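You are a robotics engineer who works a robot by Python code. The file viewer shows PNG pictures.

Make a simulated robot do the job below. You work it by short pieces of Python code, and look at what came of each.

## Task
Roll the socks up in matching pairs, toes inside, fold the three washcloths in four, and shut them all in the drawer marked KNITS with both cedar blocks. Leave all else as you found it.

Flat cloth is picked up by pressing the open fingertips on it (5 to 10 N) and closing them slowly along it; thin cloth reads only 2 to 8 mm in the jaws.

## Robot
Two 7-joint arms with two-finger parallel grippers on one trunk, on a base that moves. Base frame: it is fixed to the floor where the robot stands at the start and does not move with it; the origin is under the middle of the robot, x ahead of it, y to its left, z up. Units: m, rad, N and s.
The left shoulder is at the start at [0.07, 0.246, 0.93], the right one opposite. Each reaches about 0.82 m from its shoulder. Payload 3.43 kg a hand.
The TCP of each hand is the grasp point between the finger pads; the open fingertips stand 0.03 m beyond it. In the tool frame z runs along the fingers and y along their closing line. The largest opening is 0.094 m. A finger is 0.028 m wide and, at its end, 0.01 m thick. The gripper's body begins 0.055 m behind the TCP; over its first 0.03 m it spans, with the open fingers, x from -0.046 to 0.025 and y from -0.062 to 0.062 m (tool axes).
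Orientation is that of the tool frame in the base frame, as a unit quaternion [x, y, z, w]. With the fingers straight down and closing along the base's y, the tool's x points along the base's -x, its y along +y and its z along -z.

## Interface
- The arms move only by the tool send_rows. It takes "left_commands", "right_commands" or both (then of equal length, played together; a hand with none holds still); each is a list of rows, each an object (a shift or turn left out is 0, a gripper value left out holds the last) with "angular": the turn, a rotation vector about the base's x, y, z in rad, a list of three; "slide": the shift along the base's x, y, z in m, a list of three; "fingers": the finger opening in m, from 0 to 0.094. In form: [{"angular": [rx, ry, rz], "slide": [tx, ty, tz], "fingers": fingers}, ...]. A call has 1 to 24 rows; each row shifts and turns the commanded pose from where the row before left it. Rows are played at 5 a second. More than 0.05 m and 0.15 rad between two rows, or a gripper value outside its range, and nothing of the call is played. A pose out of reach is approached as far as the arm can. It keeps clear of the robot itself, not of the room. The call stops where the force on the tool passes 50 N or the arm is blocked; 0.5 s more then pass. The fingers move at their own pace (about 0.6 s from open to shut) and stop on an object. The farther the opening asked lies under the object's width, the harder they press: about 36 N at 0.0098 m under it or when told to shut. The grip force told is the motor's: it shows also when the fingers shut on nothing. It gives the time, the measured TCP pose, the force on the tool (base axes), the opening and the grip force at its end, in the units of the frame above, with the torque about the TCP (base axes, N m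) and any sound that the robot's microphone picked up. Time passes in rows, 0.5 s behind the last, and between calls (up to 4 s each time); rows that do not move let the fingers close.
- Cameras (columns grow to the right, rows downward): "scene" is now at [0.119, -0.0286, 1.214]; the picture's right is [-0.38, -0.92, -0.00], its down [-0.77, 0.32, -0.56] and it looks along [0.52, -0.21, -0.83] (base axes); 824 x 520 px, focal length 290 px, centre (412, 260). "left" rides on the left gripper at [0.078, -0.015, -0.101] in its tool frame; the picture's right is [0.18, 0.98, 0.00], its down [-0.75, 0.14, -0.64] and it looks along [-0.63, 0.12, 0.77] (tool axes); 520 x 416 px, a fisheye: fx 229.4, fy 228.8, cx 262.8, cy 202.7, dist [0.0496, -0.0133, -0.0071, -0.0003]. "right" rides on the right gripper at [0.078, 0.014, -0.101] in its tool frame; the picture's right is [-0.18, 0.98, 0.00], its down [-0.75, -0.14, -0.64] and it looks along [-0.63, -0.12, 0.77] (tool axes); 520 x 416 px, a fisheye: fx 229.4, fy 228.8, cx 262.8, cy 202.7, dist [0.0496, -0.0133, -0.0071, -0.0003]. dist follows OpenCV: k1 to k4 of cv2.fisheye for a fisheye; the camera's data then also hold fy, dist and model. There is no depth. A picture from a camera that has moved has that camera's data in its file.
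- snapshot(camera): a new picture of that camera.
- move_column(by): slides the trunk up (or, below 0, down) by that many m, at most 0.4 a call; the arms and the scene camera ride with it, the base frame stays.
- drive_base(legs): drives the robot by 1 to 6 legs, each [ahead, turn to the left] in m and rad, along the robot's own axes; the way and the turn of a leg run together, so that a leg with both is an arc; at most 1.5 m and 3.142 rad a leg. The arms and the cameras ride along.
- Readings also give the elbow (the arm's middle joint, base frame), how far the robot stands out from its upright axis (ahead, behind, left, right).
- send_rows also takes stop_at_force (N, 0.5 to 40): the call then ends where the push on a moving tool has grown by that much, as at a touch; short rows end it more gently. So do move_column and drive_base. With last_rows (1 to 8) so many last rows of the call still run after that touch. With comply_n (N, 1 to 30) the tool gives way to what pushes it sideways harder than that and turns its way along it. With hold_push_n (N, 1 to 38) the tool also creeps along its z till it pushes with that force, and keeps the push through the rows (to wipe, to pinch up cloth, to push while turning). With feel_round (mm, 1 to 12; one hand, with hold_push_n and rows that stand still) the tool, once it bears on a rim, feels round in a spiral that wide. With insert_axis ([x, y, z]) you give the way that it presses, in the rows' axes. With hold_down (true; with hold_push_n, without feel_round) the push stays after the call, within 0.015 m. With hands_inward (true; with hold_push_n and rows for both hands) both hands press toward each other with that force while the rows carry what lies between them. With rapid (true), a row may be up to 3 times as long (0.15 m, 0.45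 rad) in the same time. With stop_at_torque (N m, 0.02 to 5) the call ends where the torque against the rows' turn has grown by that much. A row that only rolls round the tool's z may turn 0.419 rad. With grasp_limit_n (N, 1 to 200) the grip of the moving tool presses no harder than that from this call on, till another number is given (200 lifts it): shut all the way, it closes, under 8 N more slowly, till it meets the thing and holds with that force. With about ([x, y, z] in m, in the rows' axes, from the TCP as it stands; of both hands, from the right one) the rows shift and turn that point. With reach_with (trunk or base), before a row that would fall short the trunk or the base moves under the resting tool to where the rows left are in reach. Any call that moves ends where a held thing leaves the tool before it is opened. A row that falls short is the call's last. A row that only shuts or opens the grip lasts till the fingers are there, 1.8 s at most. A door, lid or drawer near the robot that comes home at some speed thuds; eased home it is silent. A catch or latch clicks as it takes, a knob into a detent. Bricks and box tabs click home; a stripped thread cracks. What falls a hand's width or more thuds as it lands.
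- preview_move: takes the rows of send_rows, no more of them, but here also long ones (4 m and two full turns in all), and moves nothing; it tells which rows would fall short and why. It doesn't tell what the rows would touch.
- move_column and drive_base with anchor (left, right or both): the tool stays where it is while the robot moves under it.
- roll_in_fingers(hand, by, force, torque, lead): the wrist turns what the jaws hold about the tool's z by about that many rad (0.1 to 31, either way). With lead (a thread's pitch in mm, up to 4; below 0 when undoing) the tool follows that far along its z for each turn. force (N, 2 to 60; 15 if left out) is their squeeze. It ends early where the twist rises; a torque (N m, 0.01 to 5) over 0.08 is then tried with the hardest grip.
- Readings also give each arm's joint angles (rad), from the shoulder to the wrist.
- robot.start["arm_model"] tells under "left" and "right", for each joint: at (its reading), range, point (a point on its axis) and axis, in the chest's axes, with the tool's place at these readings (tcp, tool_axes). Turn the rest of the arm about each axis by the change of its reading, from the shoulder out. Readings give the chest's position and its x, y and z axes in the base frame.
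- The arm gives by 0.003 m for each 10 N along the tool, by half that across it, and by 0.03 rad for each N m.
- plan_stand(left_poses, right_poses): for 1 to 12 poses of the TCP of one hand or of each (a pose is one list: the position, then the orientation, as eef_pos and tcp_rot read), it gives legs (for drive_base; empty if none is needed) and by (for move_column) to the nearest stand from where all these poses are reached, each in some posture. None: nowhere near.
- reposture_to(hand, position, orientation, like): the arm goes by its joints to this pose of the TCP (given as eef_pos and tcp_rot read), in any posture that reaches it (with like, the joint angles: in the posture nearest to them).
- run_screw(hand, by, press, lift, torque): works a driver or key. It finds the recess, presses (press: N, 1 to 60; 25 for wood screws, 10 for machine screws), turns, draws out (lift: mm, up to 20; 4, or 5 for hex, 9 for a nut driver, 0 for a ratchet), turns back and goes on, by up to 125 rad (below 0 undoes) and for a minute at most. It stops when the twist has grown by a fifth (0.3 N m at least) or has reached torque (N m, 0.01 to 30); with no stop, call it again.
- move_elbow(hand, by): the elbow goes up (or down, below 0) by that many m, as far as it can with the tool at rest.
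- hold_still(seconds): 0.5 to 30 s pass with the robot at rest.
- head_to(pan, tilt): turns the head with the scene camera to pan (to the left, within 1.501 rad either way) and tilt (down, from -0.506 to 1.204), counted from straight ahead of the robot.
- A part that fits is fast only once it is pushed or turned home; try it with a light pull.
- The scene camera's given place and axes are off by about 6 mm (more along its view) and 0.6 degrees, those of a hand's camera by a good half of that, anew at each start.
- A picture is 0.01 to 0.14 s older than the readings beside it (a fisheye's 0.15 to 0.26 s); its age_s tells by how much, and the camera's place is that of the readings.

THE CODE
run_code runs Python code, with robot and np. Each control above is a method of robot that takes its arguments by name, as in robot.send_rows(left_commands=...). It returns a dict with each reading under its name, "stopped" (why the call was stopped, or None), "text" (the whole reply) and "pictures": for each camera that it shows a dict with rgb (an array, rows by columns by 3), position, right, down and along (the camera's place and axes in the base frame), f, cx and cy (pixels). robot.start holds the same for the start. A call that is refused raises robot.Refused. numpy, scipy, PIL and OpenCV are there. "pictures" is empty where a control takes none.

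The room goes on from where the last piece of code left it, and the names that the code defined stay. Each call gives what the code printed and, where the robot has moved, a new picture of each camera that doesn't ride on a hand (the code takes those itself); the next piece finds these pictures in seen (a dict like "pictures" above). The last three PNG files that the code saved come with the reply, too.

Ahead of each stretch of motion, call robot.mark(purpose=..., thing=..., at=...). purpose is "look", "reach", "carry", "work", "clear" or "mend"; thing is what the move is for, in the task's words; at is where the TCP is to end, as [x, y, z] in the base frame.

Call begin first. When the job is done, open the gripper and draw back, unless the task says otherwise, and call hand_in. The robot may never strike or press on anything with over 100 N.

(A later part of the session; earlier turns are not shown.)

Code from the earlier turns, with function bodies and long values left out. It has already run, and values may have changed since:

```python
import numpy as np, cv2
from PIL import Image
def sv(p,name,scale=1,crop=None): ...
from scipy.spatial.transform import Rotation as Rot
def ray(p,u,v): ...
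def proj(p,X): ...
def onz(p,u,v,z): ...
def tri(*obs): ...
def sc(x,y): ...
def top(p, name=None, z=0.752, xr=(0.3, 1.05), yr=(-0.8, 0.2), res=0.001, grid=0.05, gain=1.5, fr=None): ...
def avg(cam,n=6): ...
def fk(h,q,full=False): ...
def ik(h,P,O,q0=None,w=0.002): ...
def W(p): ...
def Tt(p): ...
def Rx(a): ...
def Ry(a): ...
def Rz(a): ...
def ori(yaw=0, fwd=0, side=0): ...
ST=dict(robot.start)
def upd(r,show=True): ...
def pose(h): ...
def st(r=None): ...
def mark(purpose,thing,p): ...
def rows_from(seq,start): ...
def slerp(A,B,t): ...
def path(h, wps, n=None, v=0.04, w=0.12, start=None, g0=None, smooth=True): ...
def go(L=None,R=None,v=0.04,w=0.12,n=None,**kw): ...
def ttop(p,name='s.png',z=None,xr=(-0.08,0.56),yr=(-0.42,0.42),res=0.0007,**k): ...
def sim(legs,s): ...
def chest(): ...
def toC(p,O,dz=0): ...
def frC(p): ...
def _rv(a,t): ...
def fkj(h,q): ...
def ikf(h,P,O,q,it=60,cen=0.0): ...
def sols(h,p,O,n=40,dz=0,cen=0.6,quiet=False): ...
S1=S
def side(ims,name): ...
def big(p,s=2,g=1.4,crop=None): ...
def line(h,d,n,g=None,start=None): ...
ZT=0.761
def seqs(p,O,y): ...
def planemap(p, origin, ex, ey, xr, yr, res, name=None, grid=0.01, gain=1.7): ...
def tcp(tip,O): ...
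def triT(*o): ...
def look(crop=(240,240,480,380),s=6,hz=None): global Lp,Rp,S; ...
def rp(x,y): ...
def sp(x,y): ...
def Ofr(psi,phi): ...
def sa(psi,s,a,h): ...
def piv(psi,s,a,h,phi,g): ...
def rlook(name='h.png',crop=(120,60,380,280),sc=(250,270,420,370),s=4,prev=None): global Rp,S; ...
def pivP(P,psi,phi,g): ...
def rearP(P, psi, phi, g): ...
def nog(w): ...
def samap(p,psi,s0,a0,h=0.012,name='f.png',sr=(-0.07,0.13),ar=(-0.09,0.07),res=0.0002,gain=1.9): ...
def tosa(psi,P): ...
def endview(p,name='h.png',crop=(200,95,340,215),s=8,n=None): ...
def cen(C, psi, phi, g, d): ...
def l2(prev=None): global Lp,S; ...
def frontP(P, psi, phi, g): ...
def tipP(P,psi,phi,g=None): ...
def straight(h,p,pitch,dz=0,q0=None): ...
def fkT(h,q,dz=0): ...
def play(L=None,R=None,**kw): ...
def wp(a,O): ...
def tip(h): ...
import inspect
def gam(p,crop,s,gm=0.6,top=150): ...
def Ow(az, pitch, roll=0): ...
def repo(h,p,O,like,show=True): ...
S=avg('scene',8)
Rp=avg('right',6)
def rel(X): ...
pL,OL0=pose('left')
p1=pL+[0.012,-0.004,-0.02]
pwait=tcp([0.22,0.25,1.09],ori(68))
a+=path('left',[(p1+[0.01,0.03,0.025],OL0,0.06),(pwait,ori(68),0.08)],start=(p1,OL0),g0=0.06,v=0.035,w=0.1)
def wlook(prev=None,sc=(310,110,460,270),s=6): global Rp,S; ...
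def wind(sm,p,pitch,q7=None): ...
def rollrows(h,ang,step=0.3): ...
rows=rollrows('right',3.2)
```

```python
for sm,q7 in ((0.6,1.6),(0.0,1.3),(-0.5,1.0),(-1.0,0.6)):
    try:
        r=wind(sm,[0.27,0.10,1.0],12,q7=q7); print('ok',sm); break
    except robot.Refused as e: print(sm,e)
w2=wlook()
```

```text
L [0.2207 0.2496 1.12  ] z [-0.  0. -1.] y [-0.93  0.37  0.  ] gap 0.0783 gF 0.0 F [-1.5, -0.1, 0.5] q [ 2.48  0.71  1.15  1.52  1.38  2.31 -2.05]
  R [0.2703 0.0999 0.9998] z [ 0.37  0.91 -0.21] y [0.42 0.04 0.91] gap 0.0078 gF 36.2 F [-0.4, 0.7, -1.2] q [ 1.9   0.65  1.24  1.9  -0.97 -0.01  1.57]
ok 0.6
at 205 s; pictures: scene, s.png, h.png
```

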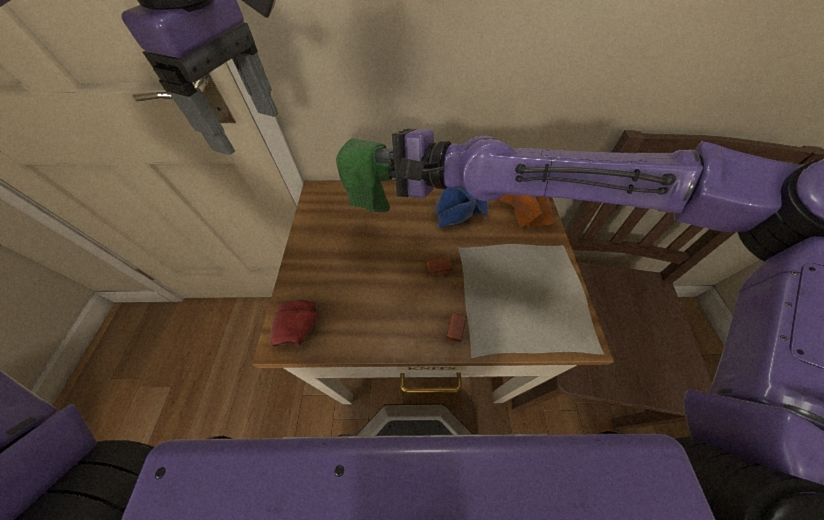

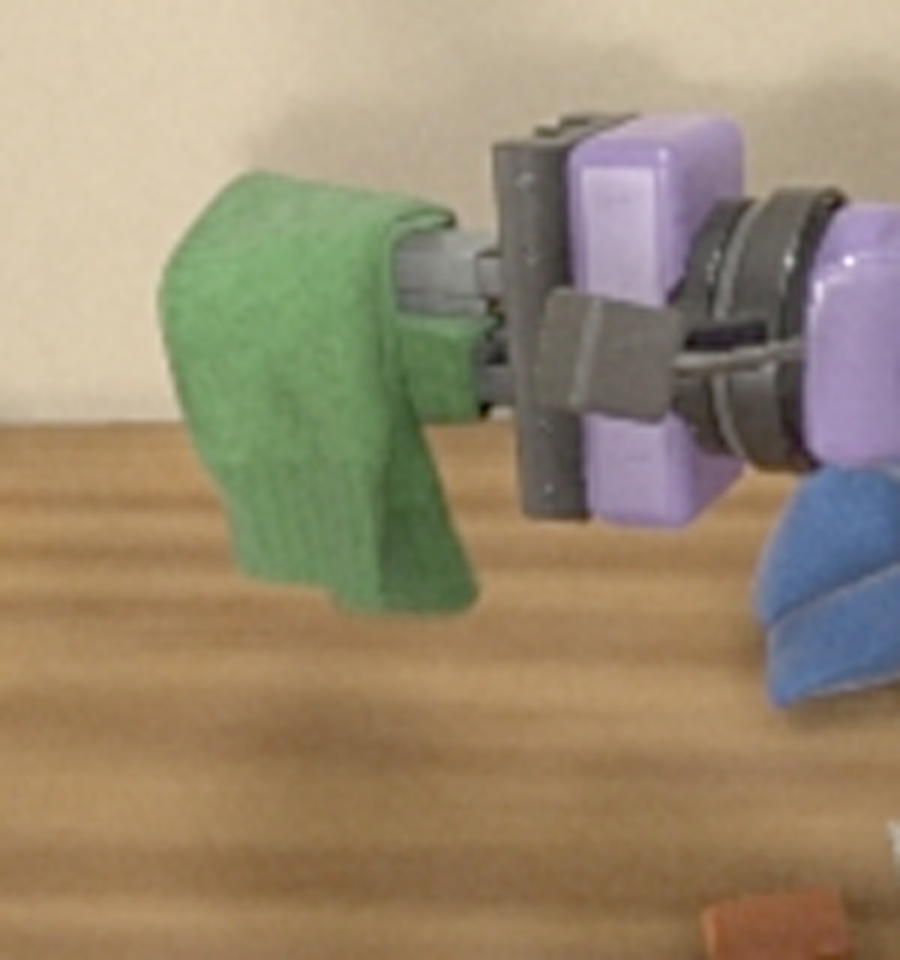

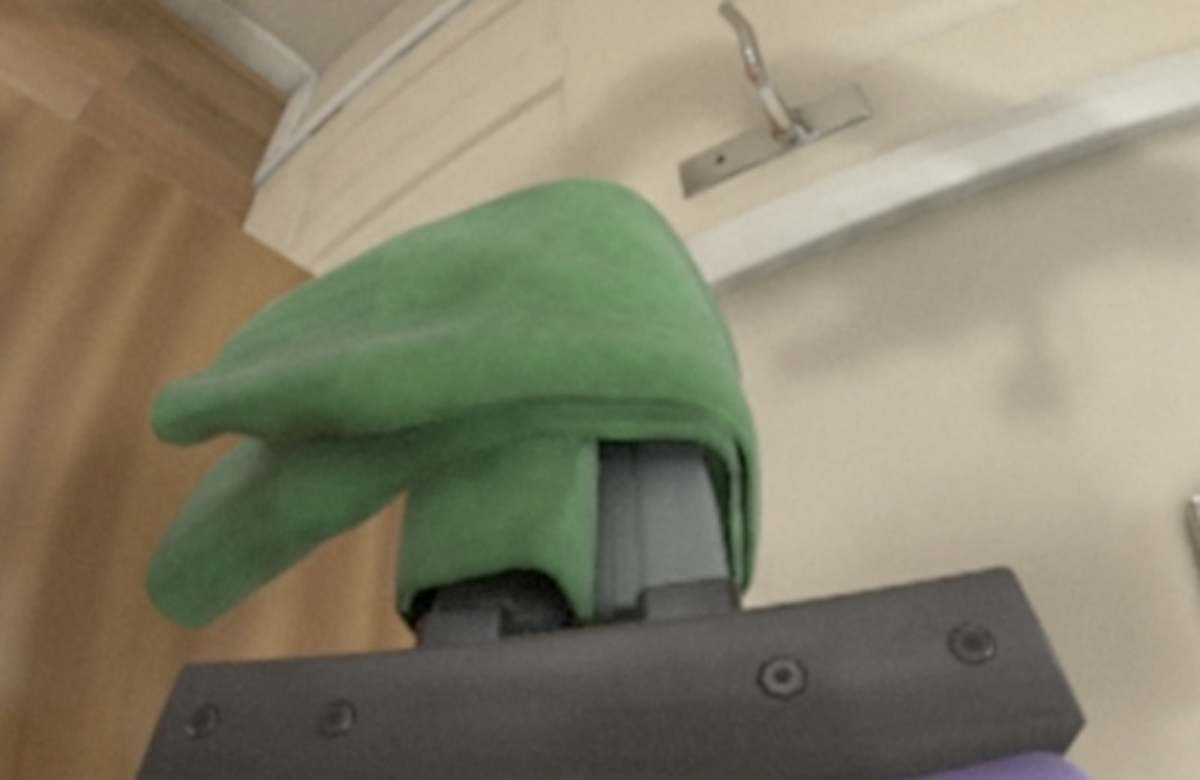

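```python
p,O=pose('right')
for nm,a_,b_ in (('outer',(111.7,178.3),(373.3,212)),('inner',(120,248),(389.7,210))):
    X=triT((Rp,*a_),(S,*b_)); print(nm,X,(O.T@(X[0]-p)).round(3))
ttop(S1,'t.png')
Lp=avg('left',5); Image.fromarray(gam(Lp,None,2,0.7,200)).save('l.png')
```

```text
outer (array([0.206 , 0.103 , 0.9389]), [0.0036, 0.0036]) [ 0.032 -0.082 -0.008]
inner (array([0.2318, 0.0748, 0.9122]), [0.0001, 0.0001]) [-0.011 -0.097 -0.018]
at 205 s; pictures: t.png, l.png
```

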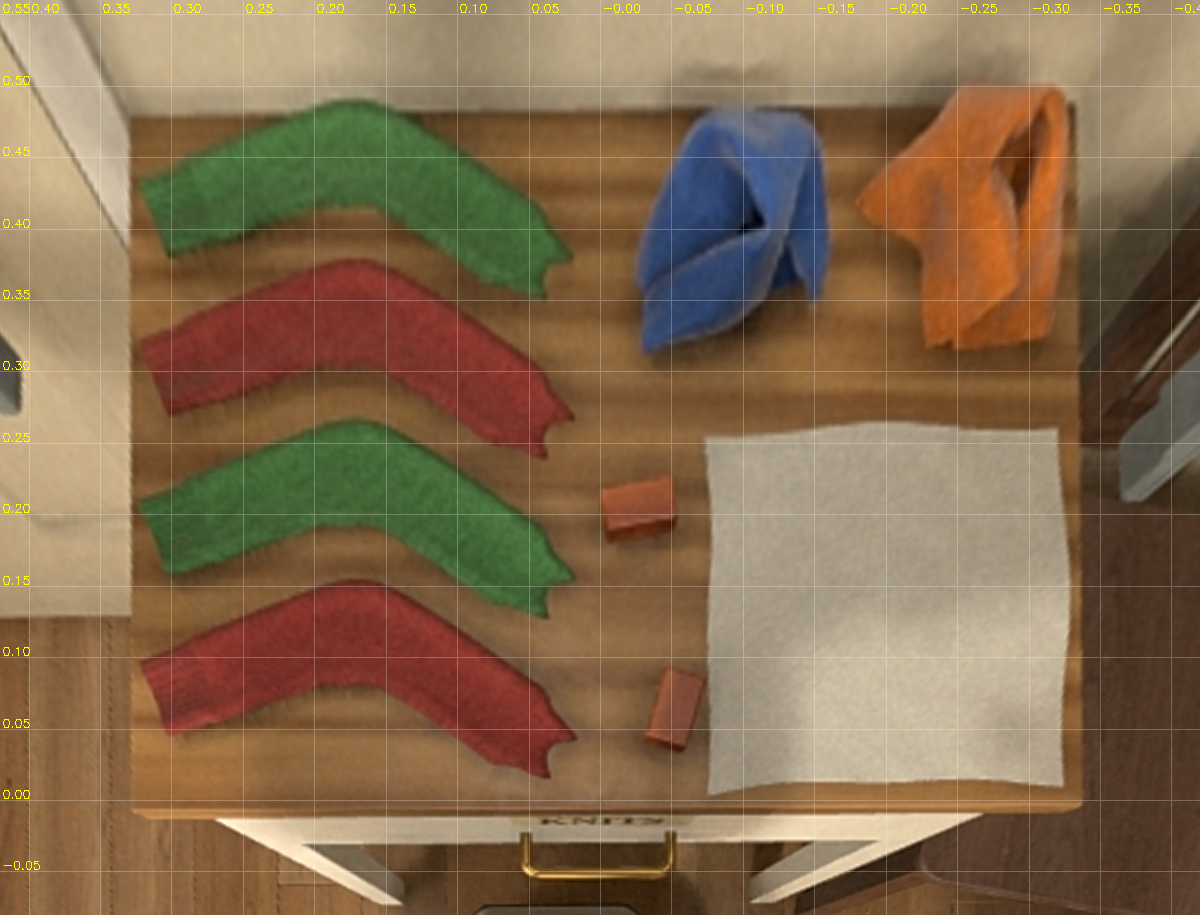

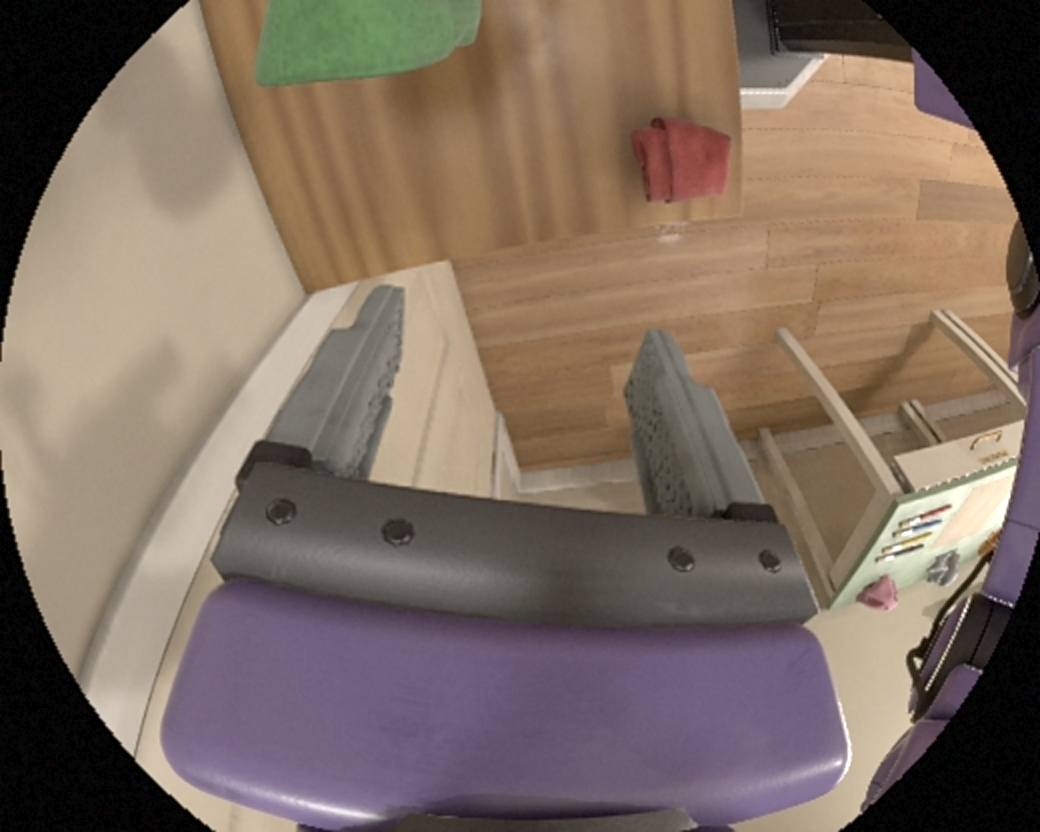

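```python
pR,OR0=pose('right')
Pw=np.array([0.095,0.125,ZT+0.047]); Owf=Ow(78,30,-80)
def OLs(Ow_,lean=15):
    z=-(np.cos(np.radians(lean))*Ow_[:,1]+np.sin(np.radians(lean))*Ow_[:,2]); x=Ow_[:,0]; return np.c_[x,np.cross(z,x),z]
Ols=OLs(Owf); tl=Pw+Owf@[0,0.027,-0.038]
print(Owf.round(2),Ols.round(2),tl)
wr=[((0.215,0.115,0.885),Ow(74,26,-76),None),((0.17,0.12,0.848),Ow(76,29,-80),None),(Pw,Owf,None)]
aR=path('right',wr[:1],v=0.035,w=0.1); aR+=path('right',wr[1:],v=0.018,w=0.1,start=aR[-1][:2])
aL=path('left',[(tcp(tl-0.09*Ols[:,2],Ols),Ols,0.0)],n=len(aR),v=0.035,w=0.12)
print(len(aR),len(aL))
play(L=aL,R=aR,preview=True)
q=np.array(ST['right_joint angles'])
for p,O,g in aR[::3]+aR[-1:]:
    q,e,ps=ikf('right',*toC(p,O),q,40,0.2); print(p.round(3),q.round(2),round(e,4),frC(ps[3]).round(2),frC(ps[5]).round(2))
q=np.array(ST['left_joint angles'])
for p,O,g in aL[::3]+aL[-1:]+[(tcp(tl,Ols),Ols,0)]:
    q,e,ps=ikf('left',*toC(p,O),q,40,0.2); print(p.round(3),q.round(2),round(e,4),frC(ps[3]).round(2),frC(ps[5]).round(2))
```

```text
[[-0.95  0.27  0.18]
 [ 0.29  0.45  0.85]
 [ 0.15  0.85 -0.5 ]] [[-0.95  0.1  -0.31]
 [ 0.29  0.7  -0.65]
 [ 0.15 -0.7  -0.69]] [0.09550805 0.10483976 0.85002745]
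14 15
every row is in reach
[0.263 0.102 0.985] [ 1.9   0.65  1.21  1.92 -0.97 -0.01  1.55] 0.0 [ 0.05 -0.36  1.1 ] [ 0.2  -0.07  1.03]
[0.222 0.113 0.899] [ 1.97  0.53  1.    1.97 -1.03  0.04  1.48] 0.0 [ 0.06 -0.34  1.12] [ 0.17 -0.05  0.98]
[0.194 0.117 0.868] [ 2.05  0.43  0.87  2.02 -1.03  0.15  1.43] 0.0 [ 0.06 -0.31  1.14] [ 0.15 -0.05  0.96]
[0.15  0.121 0.838] [ 2.14  0.29  0.74  2.12 -0.96  0.35  1.29] 0.0 [ 0.06 -0.28  1.16] [ 0.11 -0.04  0.93]
[0.103 0.124 0.812] [ 2.15  0.19  0.69  2.22 -0.86  0.53  1.11] 0.0 [ 0.07 -0.25  1.17] [ 0.07 -0.04  0.91]
[0.095 0.125 0.808] [ 2.12  0.2   0.7   2.24 -0.82  0.54  1.05] 0.0 [ 0.07 -0.25  1.16] [ 0.06 -0.04  0.9 ]
[0.218 0.247 1.113] [ 2.46  0.74  1.18  1.55  1.4   2.27 -2.05] 0.0 [-0.03  0.46  1.2 ] [0.22 0.25 1.3 ]
[0.199 0.233 1.073] [ 2.31  0.93  1.33  1.76  1.51  2.05 -2.11] 0.0 [-0.04  0.5   1.16] [0.19 0.27 1.26]
[0.18  0.219 1.033] [ 2.15  1.07  1.42  1.91  1.64  1.84 -2.27] 0.0 [-0.04  0.52  1.12] [0.18 0.29 1.21]
[0.161 0.204 0.993] [ 1.98  1.16  1.47  2.    1.78  1.68 -2.53] 0.0 [-0.05  0.53  1.08] [0.18 0.3  1.15]
[0.142 0.19  0.953] [ 1.78  1.2   1.54  2.04  1.89  1.59 -2.87] 0.0 [-0.05  0.54  1.06] [0.19 0.31 1.09]
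[0.133 0.183 0.933] [ 1.53  1.19  1.72  2.04  1.87  1.62 -3.  ] 0.0113 [-0.05  0.54  1.03] [0.19 0.31 1.07]
[0.105 0.124 0.871] [ 1.39  1.09  1.68  2.15  1.79  1.36 -2.86] 0.0 [-0.03  0.52  1.  ] [0.16 0.25 1.  ]
at 205 s; pictures: scene
```

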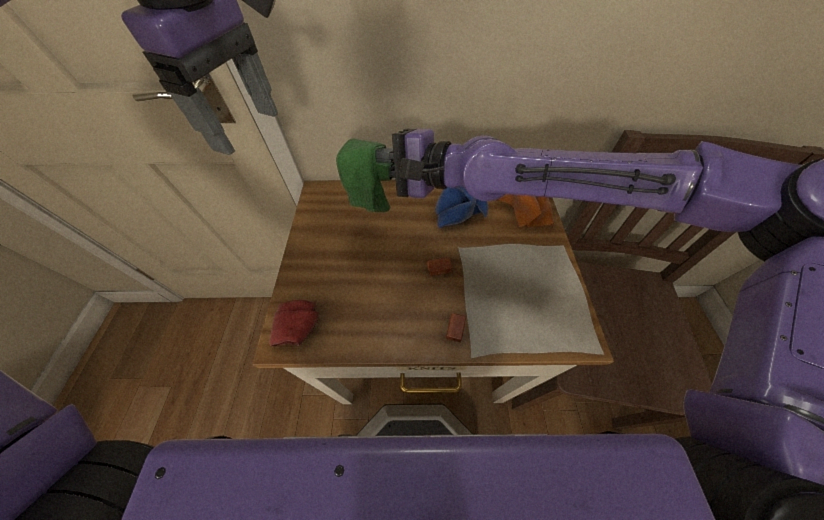

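```python
Pw=np.array([0.10,0.125,ZT+0.047]); Owf=Ow(90,30,-84)
Ols=OLs(Owf); tl=Pw+Owf@[0,0.027,-0.038]
wr=[((0.22,0.12,0.885),Ow(80,26,-76),None),((0.175,0.123,0.848),Ow(85,29,-81),None),(Pw,Owf,None)]
aR=path('right',wr[:1],v=0.035,w=0.1); aR+=path('right',wr[1:],v=0.018,w=0.1,start=aR[-1][:2])
aL=path('left',[(tcp(tl-0.10*Ols[:,2],Ols),Ols,0.0)],n=len(aR),v=0.035,w=0.12)
print(len(aR),len(aL))
r=play(L=aL,R=aR,preview=True)
if 'every row' in r['text']:
    mark('carry','green socks',Pw)
    play(L=aL,R=aR)
    S=avg('scene',6);Rp=avg('right',4);Lp=avg('left',4)
    Image.fromarray(gam(S,(280,250,440,370),7,0.65,170)).save('s.png'); side([gam(Lp,(110,20,420,300),3,0.7,200),gam(Rp,(110,20,420,300),3,0.7,200)],'h.png')
```

```text
14 14
every row is in reach
["left joints allow a turn about the tool's z of: [0.175, -5.76]", "right joints allow a turn about the tool's z of: [5.585, -4.538]"]
  L [0.1155 0.1975 0.9414] z [-0.1  -0.71 -0.7 ] y [-0.02  0.71 -0.71] gap 0.0 gF 24.0 F [0.0, 1.4, -0.2] q [ 1.96  1.4   1.32  2.24  1.96  1.34 -2.82]
  R [0.0995 0.1253 0.8087] z [ 0.    0.87 -0.5 ] y [0.11 0.5  0.86] gap 0.0078 gF 36.4 F [0.5, 0.5, -0.8] q [ 1.87  0.45  0.9   2.13 -1.26  0.09  1.3 ]
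at 210 s; pictures: scene, s.png, h.png
```

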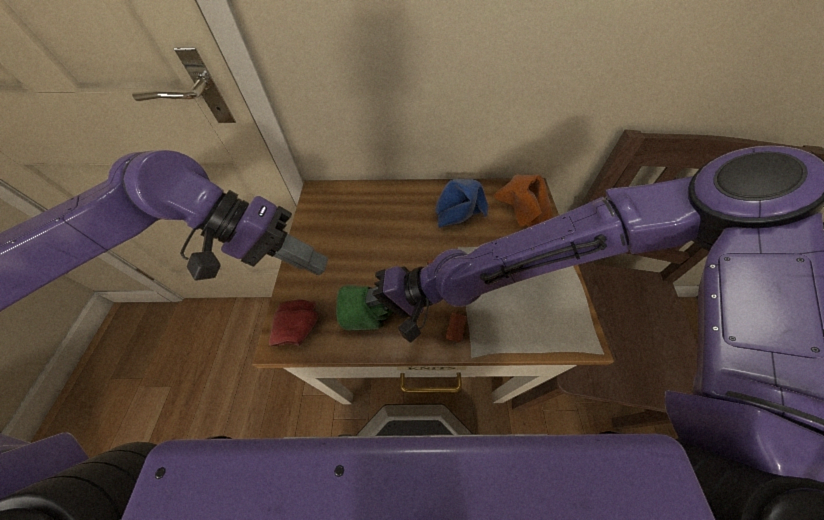

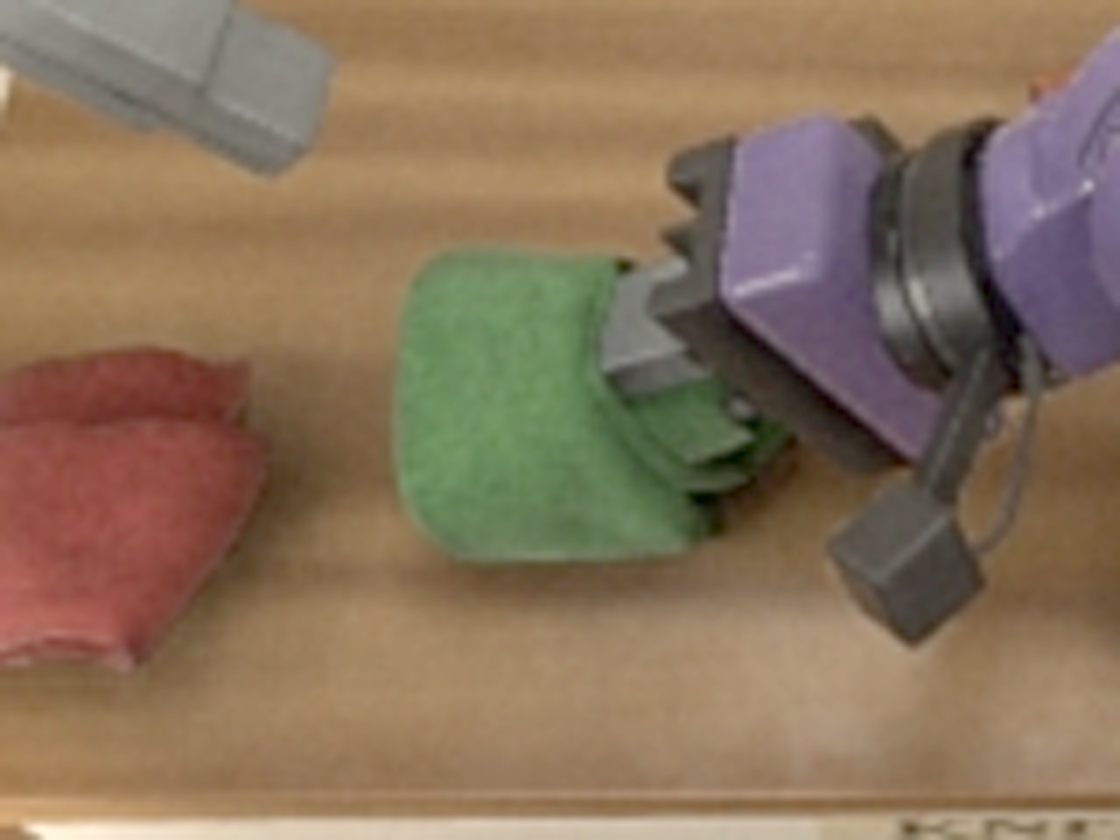

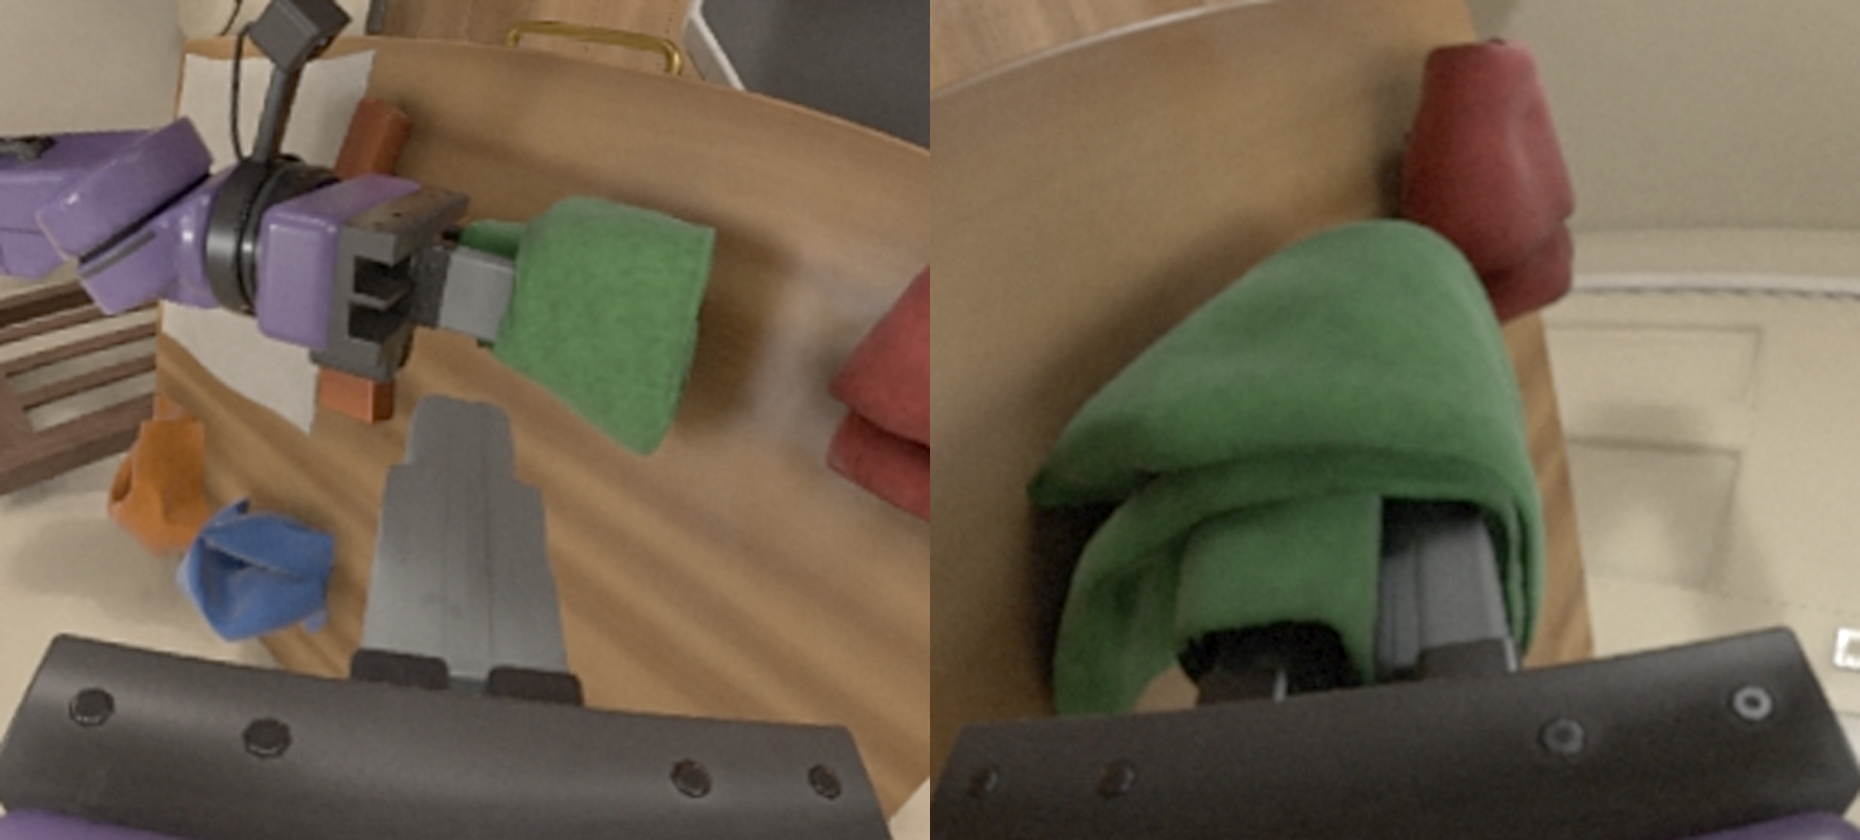

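```python
S=avg('scene',10);Rp=avg('right',10);Lp=avg('left',8)
Image.fromarray(gam(Rp,(120,80,330,280),6,0.5,140)).save('h.png')
side([gam(S,(325,275,405,345),11,0.55,130),gam(Lp,(250,70,365,185),6.7,0.6,170)],'s.png')
```

```text
at 210 s; pictures: h.png, s.png
```

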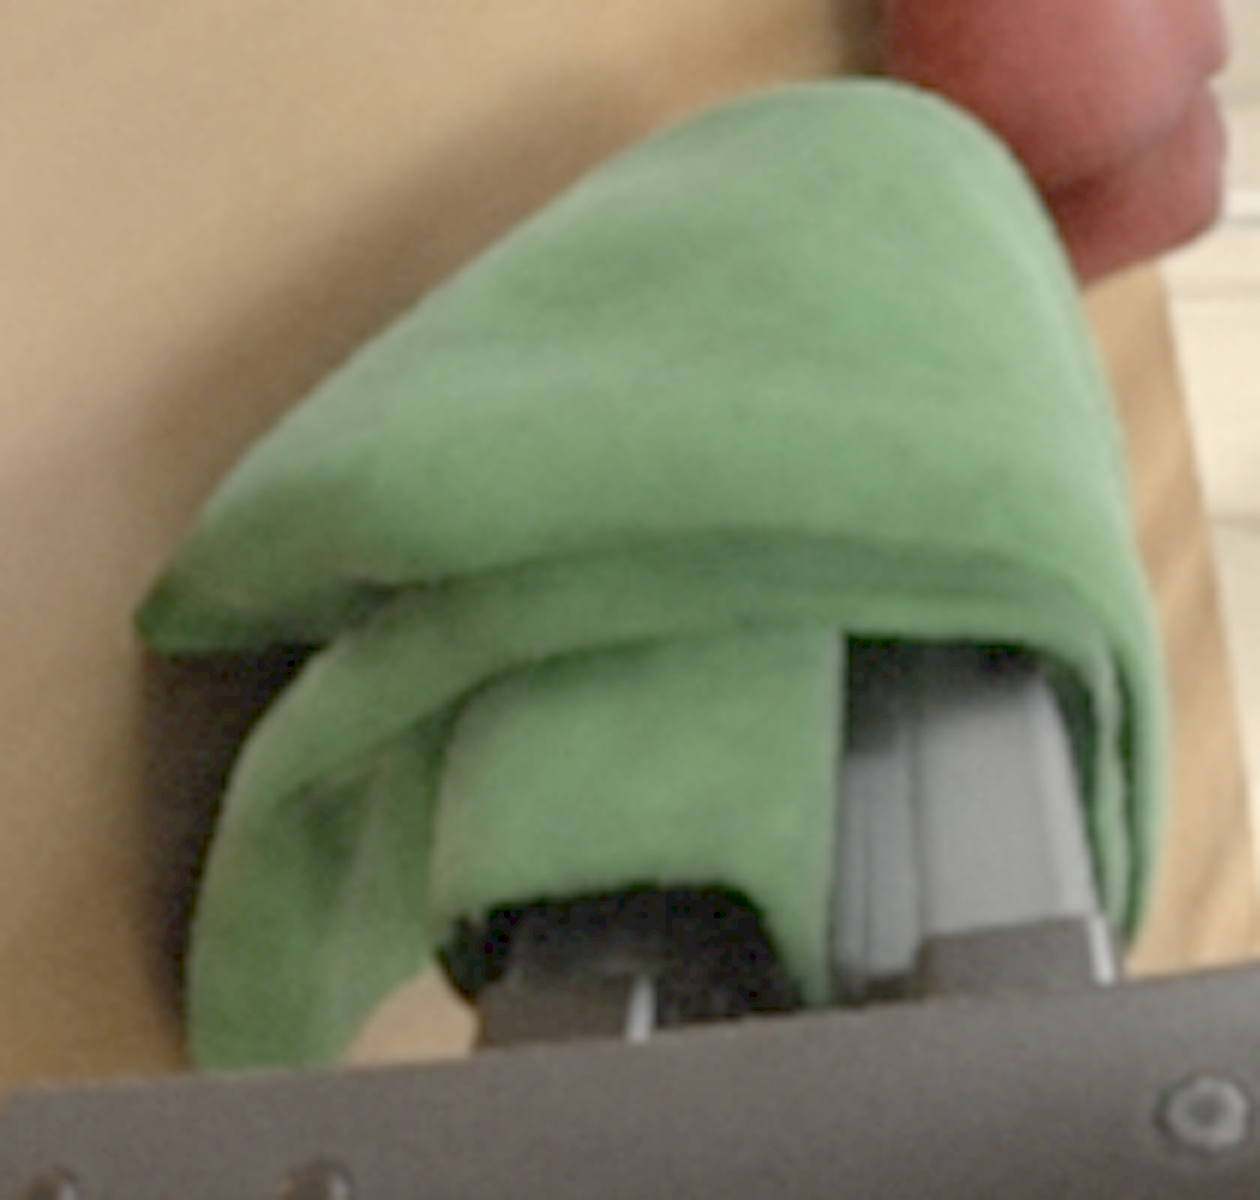

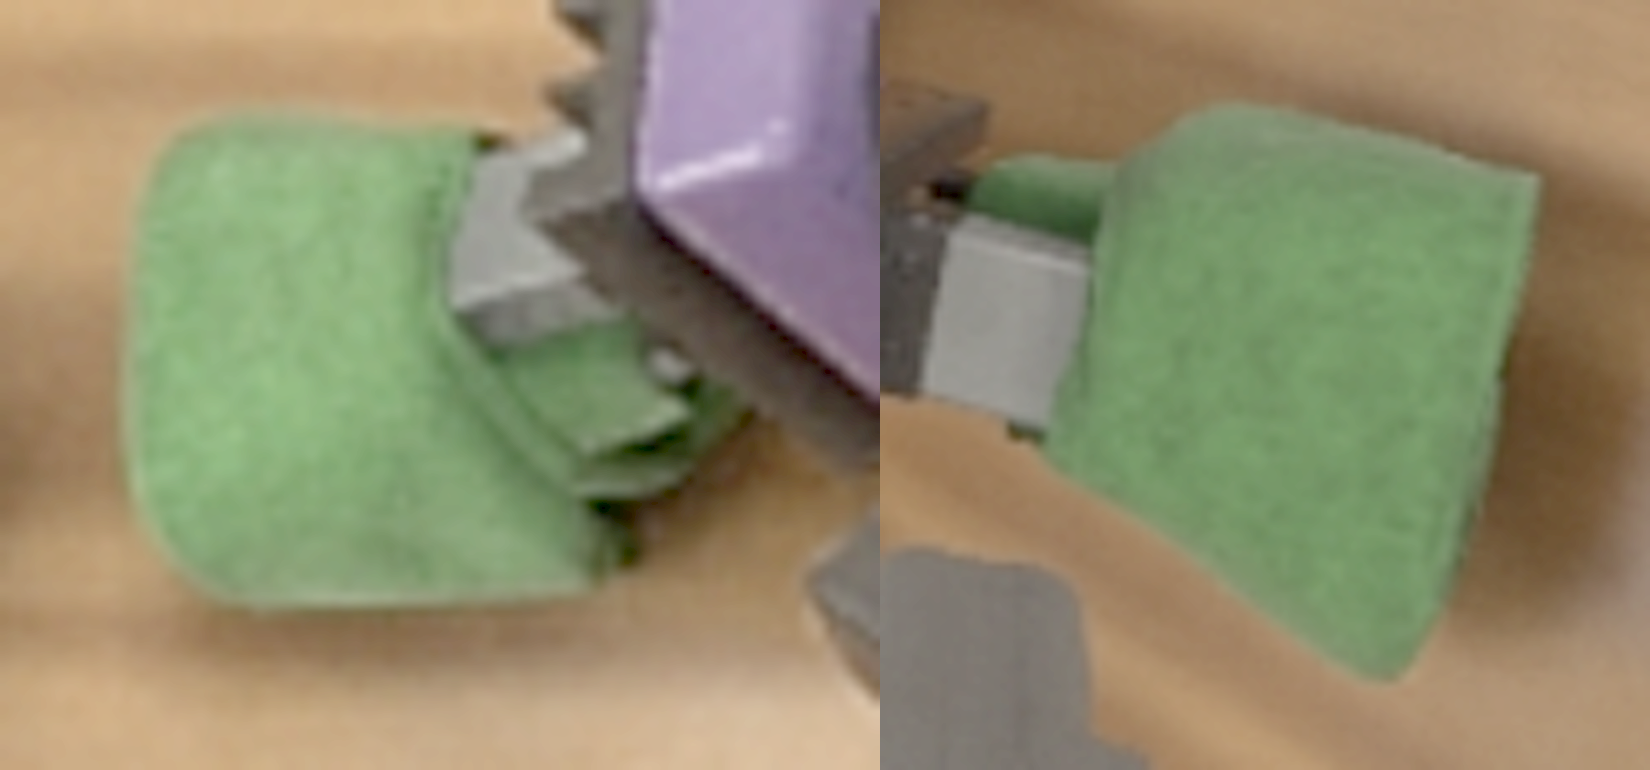

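```python
import linecache
ks=sorted([k for k in linecache.cache if str(k).startswith('code')],key=lambda s:int(s[4:]))
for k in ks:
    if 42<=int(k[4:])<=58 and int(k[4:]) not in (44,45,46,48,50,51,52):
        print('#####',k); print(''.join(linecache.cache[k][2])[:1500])
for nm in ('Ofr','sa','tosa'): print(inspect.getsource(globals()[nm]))
Image.fromarray(gam(Lp,(360,80,500,230),7,0.6,170)).save('h.png')
import os; print(os.listdir('.')[:80])
```

```text
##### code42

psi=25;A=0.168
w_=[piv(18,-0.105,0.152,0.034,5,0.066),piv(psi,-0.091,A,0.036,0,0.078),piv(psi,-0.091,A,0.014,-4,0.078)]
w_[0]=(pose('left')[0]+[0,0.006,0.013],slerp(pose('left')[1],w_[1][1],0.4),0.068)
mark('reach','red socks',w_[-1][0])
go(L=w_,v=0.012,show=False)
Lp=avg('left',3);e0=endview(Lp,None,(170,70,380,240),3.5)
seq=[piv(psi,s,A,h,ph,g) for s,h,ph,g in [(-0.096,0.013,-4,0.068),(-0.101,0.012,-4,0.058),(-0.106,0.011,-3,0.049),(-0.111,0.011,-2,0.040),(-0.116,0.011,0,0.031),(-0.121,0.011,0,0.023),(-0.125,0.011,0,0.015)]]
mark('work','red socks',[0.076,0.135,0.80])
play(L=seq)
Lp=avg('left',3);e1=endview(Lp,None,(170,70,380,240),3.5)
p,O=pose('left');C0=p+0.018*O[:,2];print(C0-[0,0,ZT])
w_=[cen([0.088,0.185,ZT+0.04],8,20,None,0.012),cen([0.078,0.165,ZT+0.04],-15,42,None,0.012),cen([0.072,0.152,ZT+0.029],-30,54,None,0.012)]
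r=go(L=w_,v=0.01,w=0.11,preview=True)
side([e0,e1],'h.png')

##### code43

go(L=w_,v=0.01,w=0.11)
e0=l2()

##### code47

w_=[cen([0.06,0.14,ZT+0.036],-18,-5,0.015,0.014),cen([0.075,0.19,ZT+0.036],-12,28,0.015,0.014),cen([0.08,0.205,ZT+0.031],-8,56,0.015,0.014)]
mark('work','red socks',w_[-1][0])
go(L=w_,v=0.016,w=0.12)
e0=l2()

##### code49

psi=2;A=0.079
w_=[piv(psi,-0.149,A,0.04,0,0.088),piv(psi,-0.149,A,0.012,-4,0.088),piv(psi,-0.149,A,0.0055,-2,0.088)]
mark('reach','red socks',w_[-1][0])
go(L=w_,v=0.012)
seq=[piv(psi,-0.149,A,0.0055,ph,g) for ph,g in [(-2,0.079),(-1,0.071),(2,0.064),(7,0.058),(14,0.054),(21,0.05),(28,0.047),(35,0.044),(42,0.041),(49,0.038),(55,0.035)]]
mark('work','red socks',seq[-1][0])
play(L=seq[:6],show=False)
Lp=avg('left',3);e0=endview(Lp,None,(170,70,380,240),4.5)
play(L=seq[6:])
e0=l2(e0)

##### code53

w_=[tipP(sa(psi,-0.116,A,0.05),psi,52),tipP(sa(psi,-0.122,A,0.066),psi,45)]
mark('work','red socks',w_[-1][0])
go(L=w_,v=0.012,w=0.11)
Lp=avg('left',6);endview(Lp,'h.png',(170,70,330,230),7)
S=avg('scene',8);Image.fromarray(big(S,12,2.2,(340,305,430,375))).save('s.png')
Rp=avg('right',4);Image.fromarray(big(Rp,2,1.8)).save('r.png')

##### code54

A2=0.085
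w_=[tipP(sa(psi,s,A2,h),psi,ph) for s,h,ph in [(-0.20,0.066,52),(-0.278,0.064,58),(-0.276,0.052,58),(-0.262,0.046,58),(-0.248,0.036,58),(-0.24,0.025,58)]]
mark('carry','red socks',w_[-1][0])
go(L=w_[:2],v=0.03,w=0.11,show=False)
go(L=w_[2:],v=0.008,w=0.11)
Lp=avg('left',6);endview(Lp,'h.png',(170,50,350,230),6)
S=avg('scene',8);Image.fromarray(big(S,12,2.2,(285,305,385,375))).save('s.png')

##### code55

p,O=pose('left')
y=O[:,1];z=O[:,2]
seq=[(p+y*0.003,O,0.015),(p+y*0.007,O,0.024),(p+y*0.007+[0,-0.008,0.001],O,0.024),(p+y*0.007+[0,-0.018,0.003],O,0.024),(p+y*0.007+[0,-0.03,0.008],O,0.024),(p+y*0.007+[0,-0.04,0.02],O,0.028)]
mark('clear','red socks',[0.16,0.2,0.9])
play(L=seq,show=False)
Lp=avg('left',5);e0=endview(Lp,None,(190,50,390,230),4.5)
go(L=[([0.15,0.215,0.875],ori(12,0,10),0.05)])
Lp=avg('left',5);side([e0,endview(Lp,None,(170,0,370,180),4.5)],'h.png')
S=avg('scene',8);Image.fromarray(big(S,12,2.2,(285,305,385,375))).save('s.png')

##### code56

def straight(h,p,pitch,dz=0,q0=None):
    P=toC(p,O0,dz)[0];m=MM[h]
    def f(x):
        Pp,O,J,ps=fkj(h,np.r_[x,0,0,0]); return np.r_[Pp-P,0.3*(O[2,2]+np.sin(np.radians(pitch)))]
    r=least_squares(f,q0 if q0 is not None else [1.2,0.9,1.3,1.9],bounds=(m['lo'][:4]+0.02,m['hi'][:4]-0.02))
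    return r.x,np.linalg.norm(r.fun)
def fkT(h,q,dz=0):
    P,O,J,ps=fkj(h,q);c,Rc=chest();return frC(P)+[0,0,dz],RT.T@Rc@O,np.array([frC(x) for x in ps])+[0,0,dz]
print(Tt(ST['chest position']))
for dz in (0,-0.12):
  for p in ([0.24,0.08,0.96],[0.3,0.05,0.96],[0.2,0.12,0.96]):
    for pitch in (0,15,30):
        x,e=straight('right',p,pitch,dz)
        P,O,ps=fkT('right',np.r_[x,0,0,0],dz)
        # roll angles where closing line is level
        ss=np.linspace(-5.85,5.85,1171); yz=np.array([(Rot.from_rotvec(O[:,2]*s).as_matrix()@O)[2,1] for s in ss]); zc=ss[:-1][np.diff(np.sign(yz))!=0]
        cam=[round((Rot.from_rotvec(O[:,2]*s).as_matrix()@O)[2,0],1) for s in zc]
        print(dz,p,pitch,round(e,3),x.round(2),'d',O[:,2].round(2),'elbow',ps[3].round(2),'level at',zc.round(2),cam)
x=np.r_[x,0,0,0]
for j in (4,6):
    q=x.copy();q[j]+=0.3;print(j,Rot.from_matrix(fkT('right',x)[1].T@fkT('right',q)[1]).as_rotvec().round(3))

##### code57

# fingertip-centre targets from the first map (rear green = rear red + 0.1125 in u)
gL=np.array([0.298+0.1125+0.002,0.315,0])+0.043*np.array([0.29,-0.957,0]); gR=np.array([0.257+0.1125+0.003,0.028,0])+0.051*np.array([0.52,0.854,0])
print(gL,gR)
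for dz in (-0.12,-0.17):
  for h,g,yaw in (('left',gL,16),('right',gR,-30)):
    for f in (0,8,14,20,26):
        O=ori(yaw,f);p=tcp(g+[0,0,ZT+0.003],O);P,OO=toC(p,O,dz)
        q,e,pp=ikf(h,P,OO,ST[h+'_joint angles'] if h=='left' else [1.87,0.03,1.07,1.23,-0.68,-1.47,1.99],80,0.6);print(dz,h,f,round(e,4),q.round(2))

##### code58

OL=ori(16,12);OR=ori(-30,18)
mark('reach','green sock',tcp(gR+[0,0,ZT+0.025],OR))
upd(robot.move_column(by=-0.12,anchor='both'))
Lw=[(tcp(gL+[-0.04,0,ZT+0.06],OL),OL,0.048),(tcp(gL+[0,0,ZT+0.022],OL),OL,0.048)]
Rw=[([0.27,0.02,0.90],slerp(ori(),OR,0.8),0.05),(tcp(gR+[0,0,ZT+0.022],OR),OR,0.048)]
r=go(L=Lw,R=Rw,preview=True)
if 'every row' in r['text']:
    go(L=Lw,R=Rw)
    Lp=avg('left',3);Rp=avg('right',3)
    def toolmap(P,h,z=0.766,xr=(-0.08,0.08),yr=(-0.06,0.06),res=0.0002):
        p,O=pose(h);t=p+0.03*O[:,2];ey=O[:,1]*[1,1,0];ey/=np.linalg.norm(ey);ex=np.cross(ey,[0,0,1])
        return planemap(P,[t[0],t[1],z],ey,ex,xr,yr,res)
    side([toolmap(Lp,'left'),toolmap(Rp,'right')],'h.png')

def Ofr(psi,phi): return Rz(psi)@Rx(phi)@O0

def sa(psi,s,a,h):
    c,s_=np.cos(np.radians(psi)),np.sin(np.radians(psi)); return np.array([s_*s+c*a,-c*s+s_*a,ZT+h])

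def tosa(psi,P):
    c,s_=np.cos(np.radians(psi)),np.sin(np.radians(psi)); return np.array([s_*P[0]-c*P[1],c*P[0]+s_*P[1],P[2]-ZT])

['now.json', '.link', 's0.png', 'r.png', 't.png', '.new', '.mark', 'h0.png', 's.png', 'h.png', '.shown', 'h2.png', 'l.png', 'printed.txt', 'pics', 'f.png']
at 210 s; pictures: h.png
```

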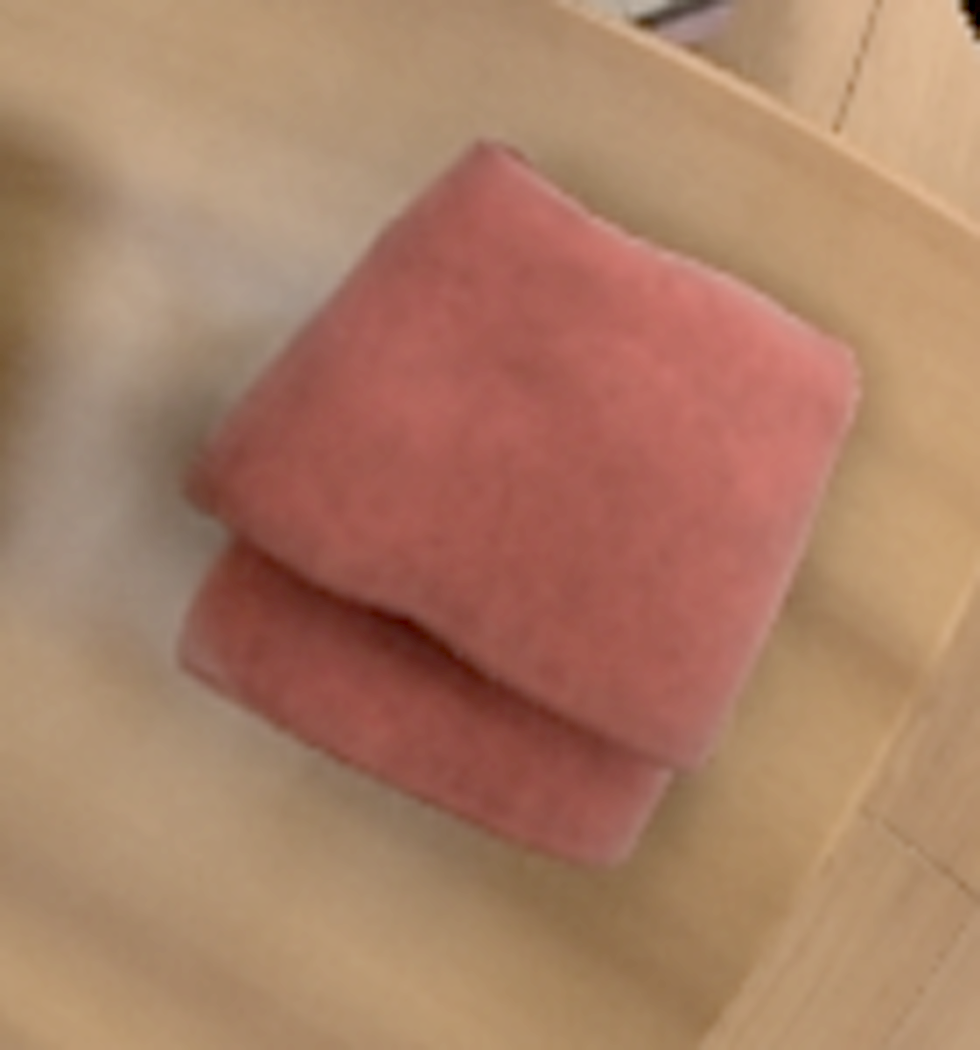

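```python
print(sorted(os.listdir('pics'))[:10],len(os.listdir('pics')))
```

```text
['000_left.json', '000_left.png', '000_right.json', '000_right.png', '000_scene.json', '000_scene.png', '001_scene.json', '001_scene.png', '002_scene.json', '002_scene.png'] 1690
at 210 s; pictures: none, as the robot has not moved
```

```python
pR,OR0=pose('right')
def keyseq(keys,n):
    # keys: (t,u,v,z,az,pitch,roll) -> n rows, eased
    from scipy.interpolate import PchipInterpolator
    K=np.array(keys,float); f=PchipInterpolator(K[:,0],K[:,1:]); wt=np.ones(n);wt[0]=wt[-1]=0.5
    return [(x[:3],Ow(*x[3:]),None) for x in f(K[0,0]+np.cumsum(wt)/wt.sum()*(K[-1,0]-K[0,0]))]
k1=[(0,*pR,90,30,-84),(0.2,0.115,0.135,0.885,86,26,-130),(0.6,0.15,0.16,0.97,76,22,-270),(1,0.19,0.185,1.03,60,20,-400)]
k2=[(0,0.19,0.185,1.03,60,20,-400),(0.25,0.225,0.17,0.975,54,23,-418),(0.7,0.31,0.115,0.865,45,28,-438),(1,0.37,0.075,ZT+0.046,42,30,-444)]
s1=keyseq(k1,20); s2=keyseq(k2,16)
q=np.array(ST['right_joint angles'])
for p,O,g in s1+s2:
    q,e,ps=ikf('right',*toC(p,O),q,40,0.1); print(p.round(3),q.round(2),round(e,4),frC(ps[3]).round(2))
r=robot.preview_move(right_commands=rows_from(s1+[s2[3],s2[7],s2[11],s2[15]],pose('right'))); print(r['text'])
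```

```text
[0.101 0.126 0.82 ] [ 1.89  0.46  0.91  2.14 -1.29  0.08  1.26] 0.0 [ 0.08 -0.32  1.1 ]
[0.105 0.129 0.842] [ 1.96  0.45  0.91  2.16 -1.34  0.11  1.18] 0.0 [ 0.07 -0.32  1.11]
[0.11  0.131 0.863] [ 2.04  0.44  0.9   2.17 -1.38  0.15  1.06] 0.0 [ 0.06 -0.31  1.13]
[0.114 0.134 0.88 ] [ 2.12  0.42  0.88  2.17 -1.39  0.19  0.89] 0.0 [ 0.06 -0.31  1.15]
[0.118 0.137 0.895] [ 2.19  0.39  0.86  2.18 -1.38  0.24  0.67] 0.0 [ 0.05 -0.3   1.17]
[0.122 0.14  0.908] [ 2.25  0.36  0.84  2.17 -1.37  0.28  0.41] 0.0 [ 0.04 -0.29  1.19]
[0.127 0.143 0.92 ] [ 2.31  0.33  0.82  2.17 -1.35  0.32  0.12] 0.0 [ 0.03 -0.28  1.2 ]
[0.131 0.147 0.932] [ 2.36  0.3   0.81  2.16 -1.32  0.36 -0.19] 0.0 [ 0.03 -0.28  1.22]
[0.136 0.15  0.942] [ 2.41  0.27  0.8   2.16 -1.3   0.38 -0.51] 0.0 [ 0.02 -0.27  1.23]
[0.141 0.154 0.952] [ 2.45  0.24  0.8   2.15 -1.26  0.4  -0.85] 0.0 [ 0.01 -0.26  1.24]
[0.146 0.157 0.962] [ 2.49  0.22  0.79  2.14 -1.22  0.41 -1.17] 0.0 [ 0.   -0.25  1.24]
[0.15  0.16  0.971] [ 2.52  0.2   0.79  2.13 -1.17  0.42 -1.49] 0.0 [-0.   -0.25  1.25]
[0.155 0.164 0.98 ] [ 2.56  0.18  0.79  2.12 -1.12  0.43 -1.79] 0.0 [-0.01 -0.24  1.26]
[0.161 0.167 0.989] [ 2.6   0.15  0.78  2.11 -1.07  0.44 -2.09] 0.0 [-0.02 -0.23  1.27]
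[0.166 0.17  0.997] [ 2.65  0.1   0.77  2.1  -1.03  0.46 -2.36] 0.0 [-0.03 -0.22  1.27]
[0.171 0.173 1.005] [ 2.71  0.04  0.74  2.08 -1.    0.5  -2.61] 0.0 [-0.05 -0.2   1.28]
[0.176 0.177 1.013] [ 2.79 -0.04  0.71  2.07 -0.99  0.55 -2.82] 0.0 [-0.07 -0.18  1.29]
[0.182 0.18  1.02 ] [ 2.89 -0.14  0.68  2.05 -0.99  0.6  -3.  ] 0.0002 [-0.09 -0.15  1.3 ]
[0.187 0.183 1.027] [ 2.97 -0.35  0.61  2.04 -1.03  0.75 -3.  ] 0.0506 [-0.12 -0.1   1.29]
[0.19  0.185 1.03 ] [ 2.97 -0.4   0.6   2.04 -1.02  0.77 -3.  ] 0.088 [-0.12 -0.08  1.28]
[0.194 0.184 1.023] [ 2.97 -0.4   0.59  2.03 -1.01  0.79 -3.  ] 0.0902 [-0.12 -0.08  1.28]
[0.203 0.18  1.009] [ 2.97 -0.4   0.55  2.01 -1.    0.82 -3.  ] 0.1065 [-0.12 -0.08  1.28]
[0.212 0.176 0.994] [ 2.97 -0.4   0.5   2.   -1.01  0.87 -3.  ] 0.1322 [-0.12 -0.09  1.28]
[0.222 0.171 0.979] [ 2.97 -0.4   0.45  1.99 -1.01  0.92 -3.  ] 0.1616 [-0.11 -0.09  1.28]
[0.233 0.166 0.963] [ 2.97 -0.4   0.4   1.98 -1.02  0.97 -3.  ] 0.1925 [-0.11 -0.09  1.28]
[0.245 0.159 0.947] [ 2.95 -0.4   0.34  1.98 -1.04  1.03 -3.  ] 0.2241 [-0.11 -0.09  1.28]
[0.257 0.151 0.93 ] [ 2.87 -0.4   0.27  1.96 -1.04  1.07 -3.  ] 0.2523 [-0.09 -0.09  1.27]
[0.27  0.142 0.913] [ 2.78 -0.4   0.19  1.93 -1.03  1.12 -3.  ] 0.281 [-0.06 -0.09  1.27]
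[0.284 0.133 0.896] [ 2.67 -0.4   0.1   1.91 -1.02  1.18 -3.  ] 0.3113 [-0.04 -0.1   1.25]
[0.297 0.124 0.88 ] [ 2.55 -0.4   0.    1.88 -0.99  1.26 -3.  ] 0.3453 [-0.01 -0.1   1.23]
[0.31  0.115 0.865] [ 2.42 -0.4  -0.12  1.87 -0.96  1.39 -3.  ] 0.3887 [ 0.01 -0.1   1.21]
[0.323 0.106 0.851] [ 2.16 -0.4  -0.36  1.92 -0.86  1.75 -3.  ] 0.4871 [ 0.05 -0.11  1.16]
[0.336 0.098 0.838] [-0.25 -0.4  -2.57  2.51 -1.27  2.25 -3.  ] 0.6989 [-0.23 -0.11  0.76]
[0.35  0.089 0.825] [ 0.2  -0.4  -2.57  2.51 -2.86  2.43 -3.  ] 0.9658 [-0.11 -0.11  0.77]
[0.363 0.08  0.813] [ 0.1  -0.4  -2.57  2.51 -2.86  2.49 -2.99] 0.9746 [-0.13 -0.11  0.76]
[0.37  0.075 0.807] [ 0.07 -0.4  -2.57  2.51 -2.86  2.46 -2.96] 0.9854 [-0.14 -0.11  0.76]
right hand would fall short: row 19, 20, 21, 22, 23, 24 (row 19: joint 1, 7 at its end (1 is at the shoulder); short by 0.003 m and 0.14 rad; another posture of the arm reaches the last pose; with reach_with the robot looks for a place from which the rows are in reach)
at 210 s; pictures: scene
```

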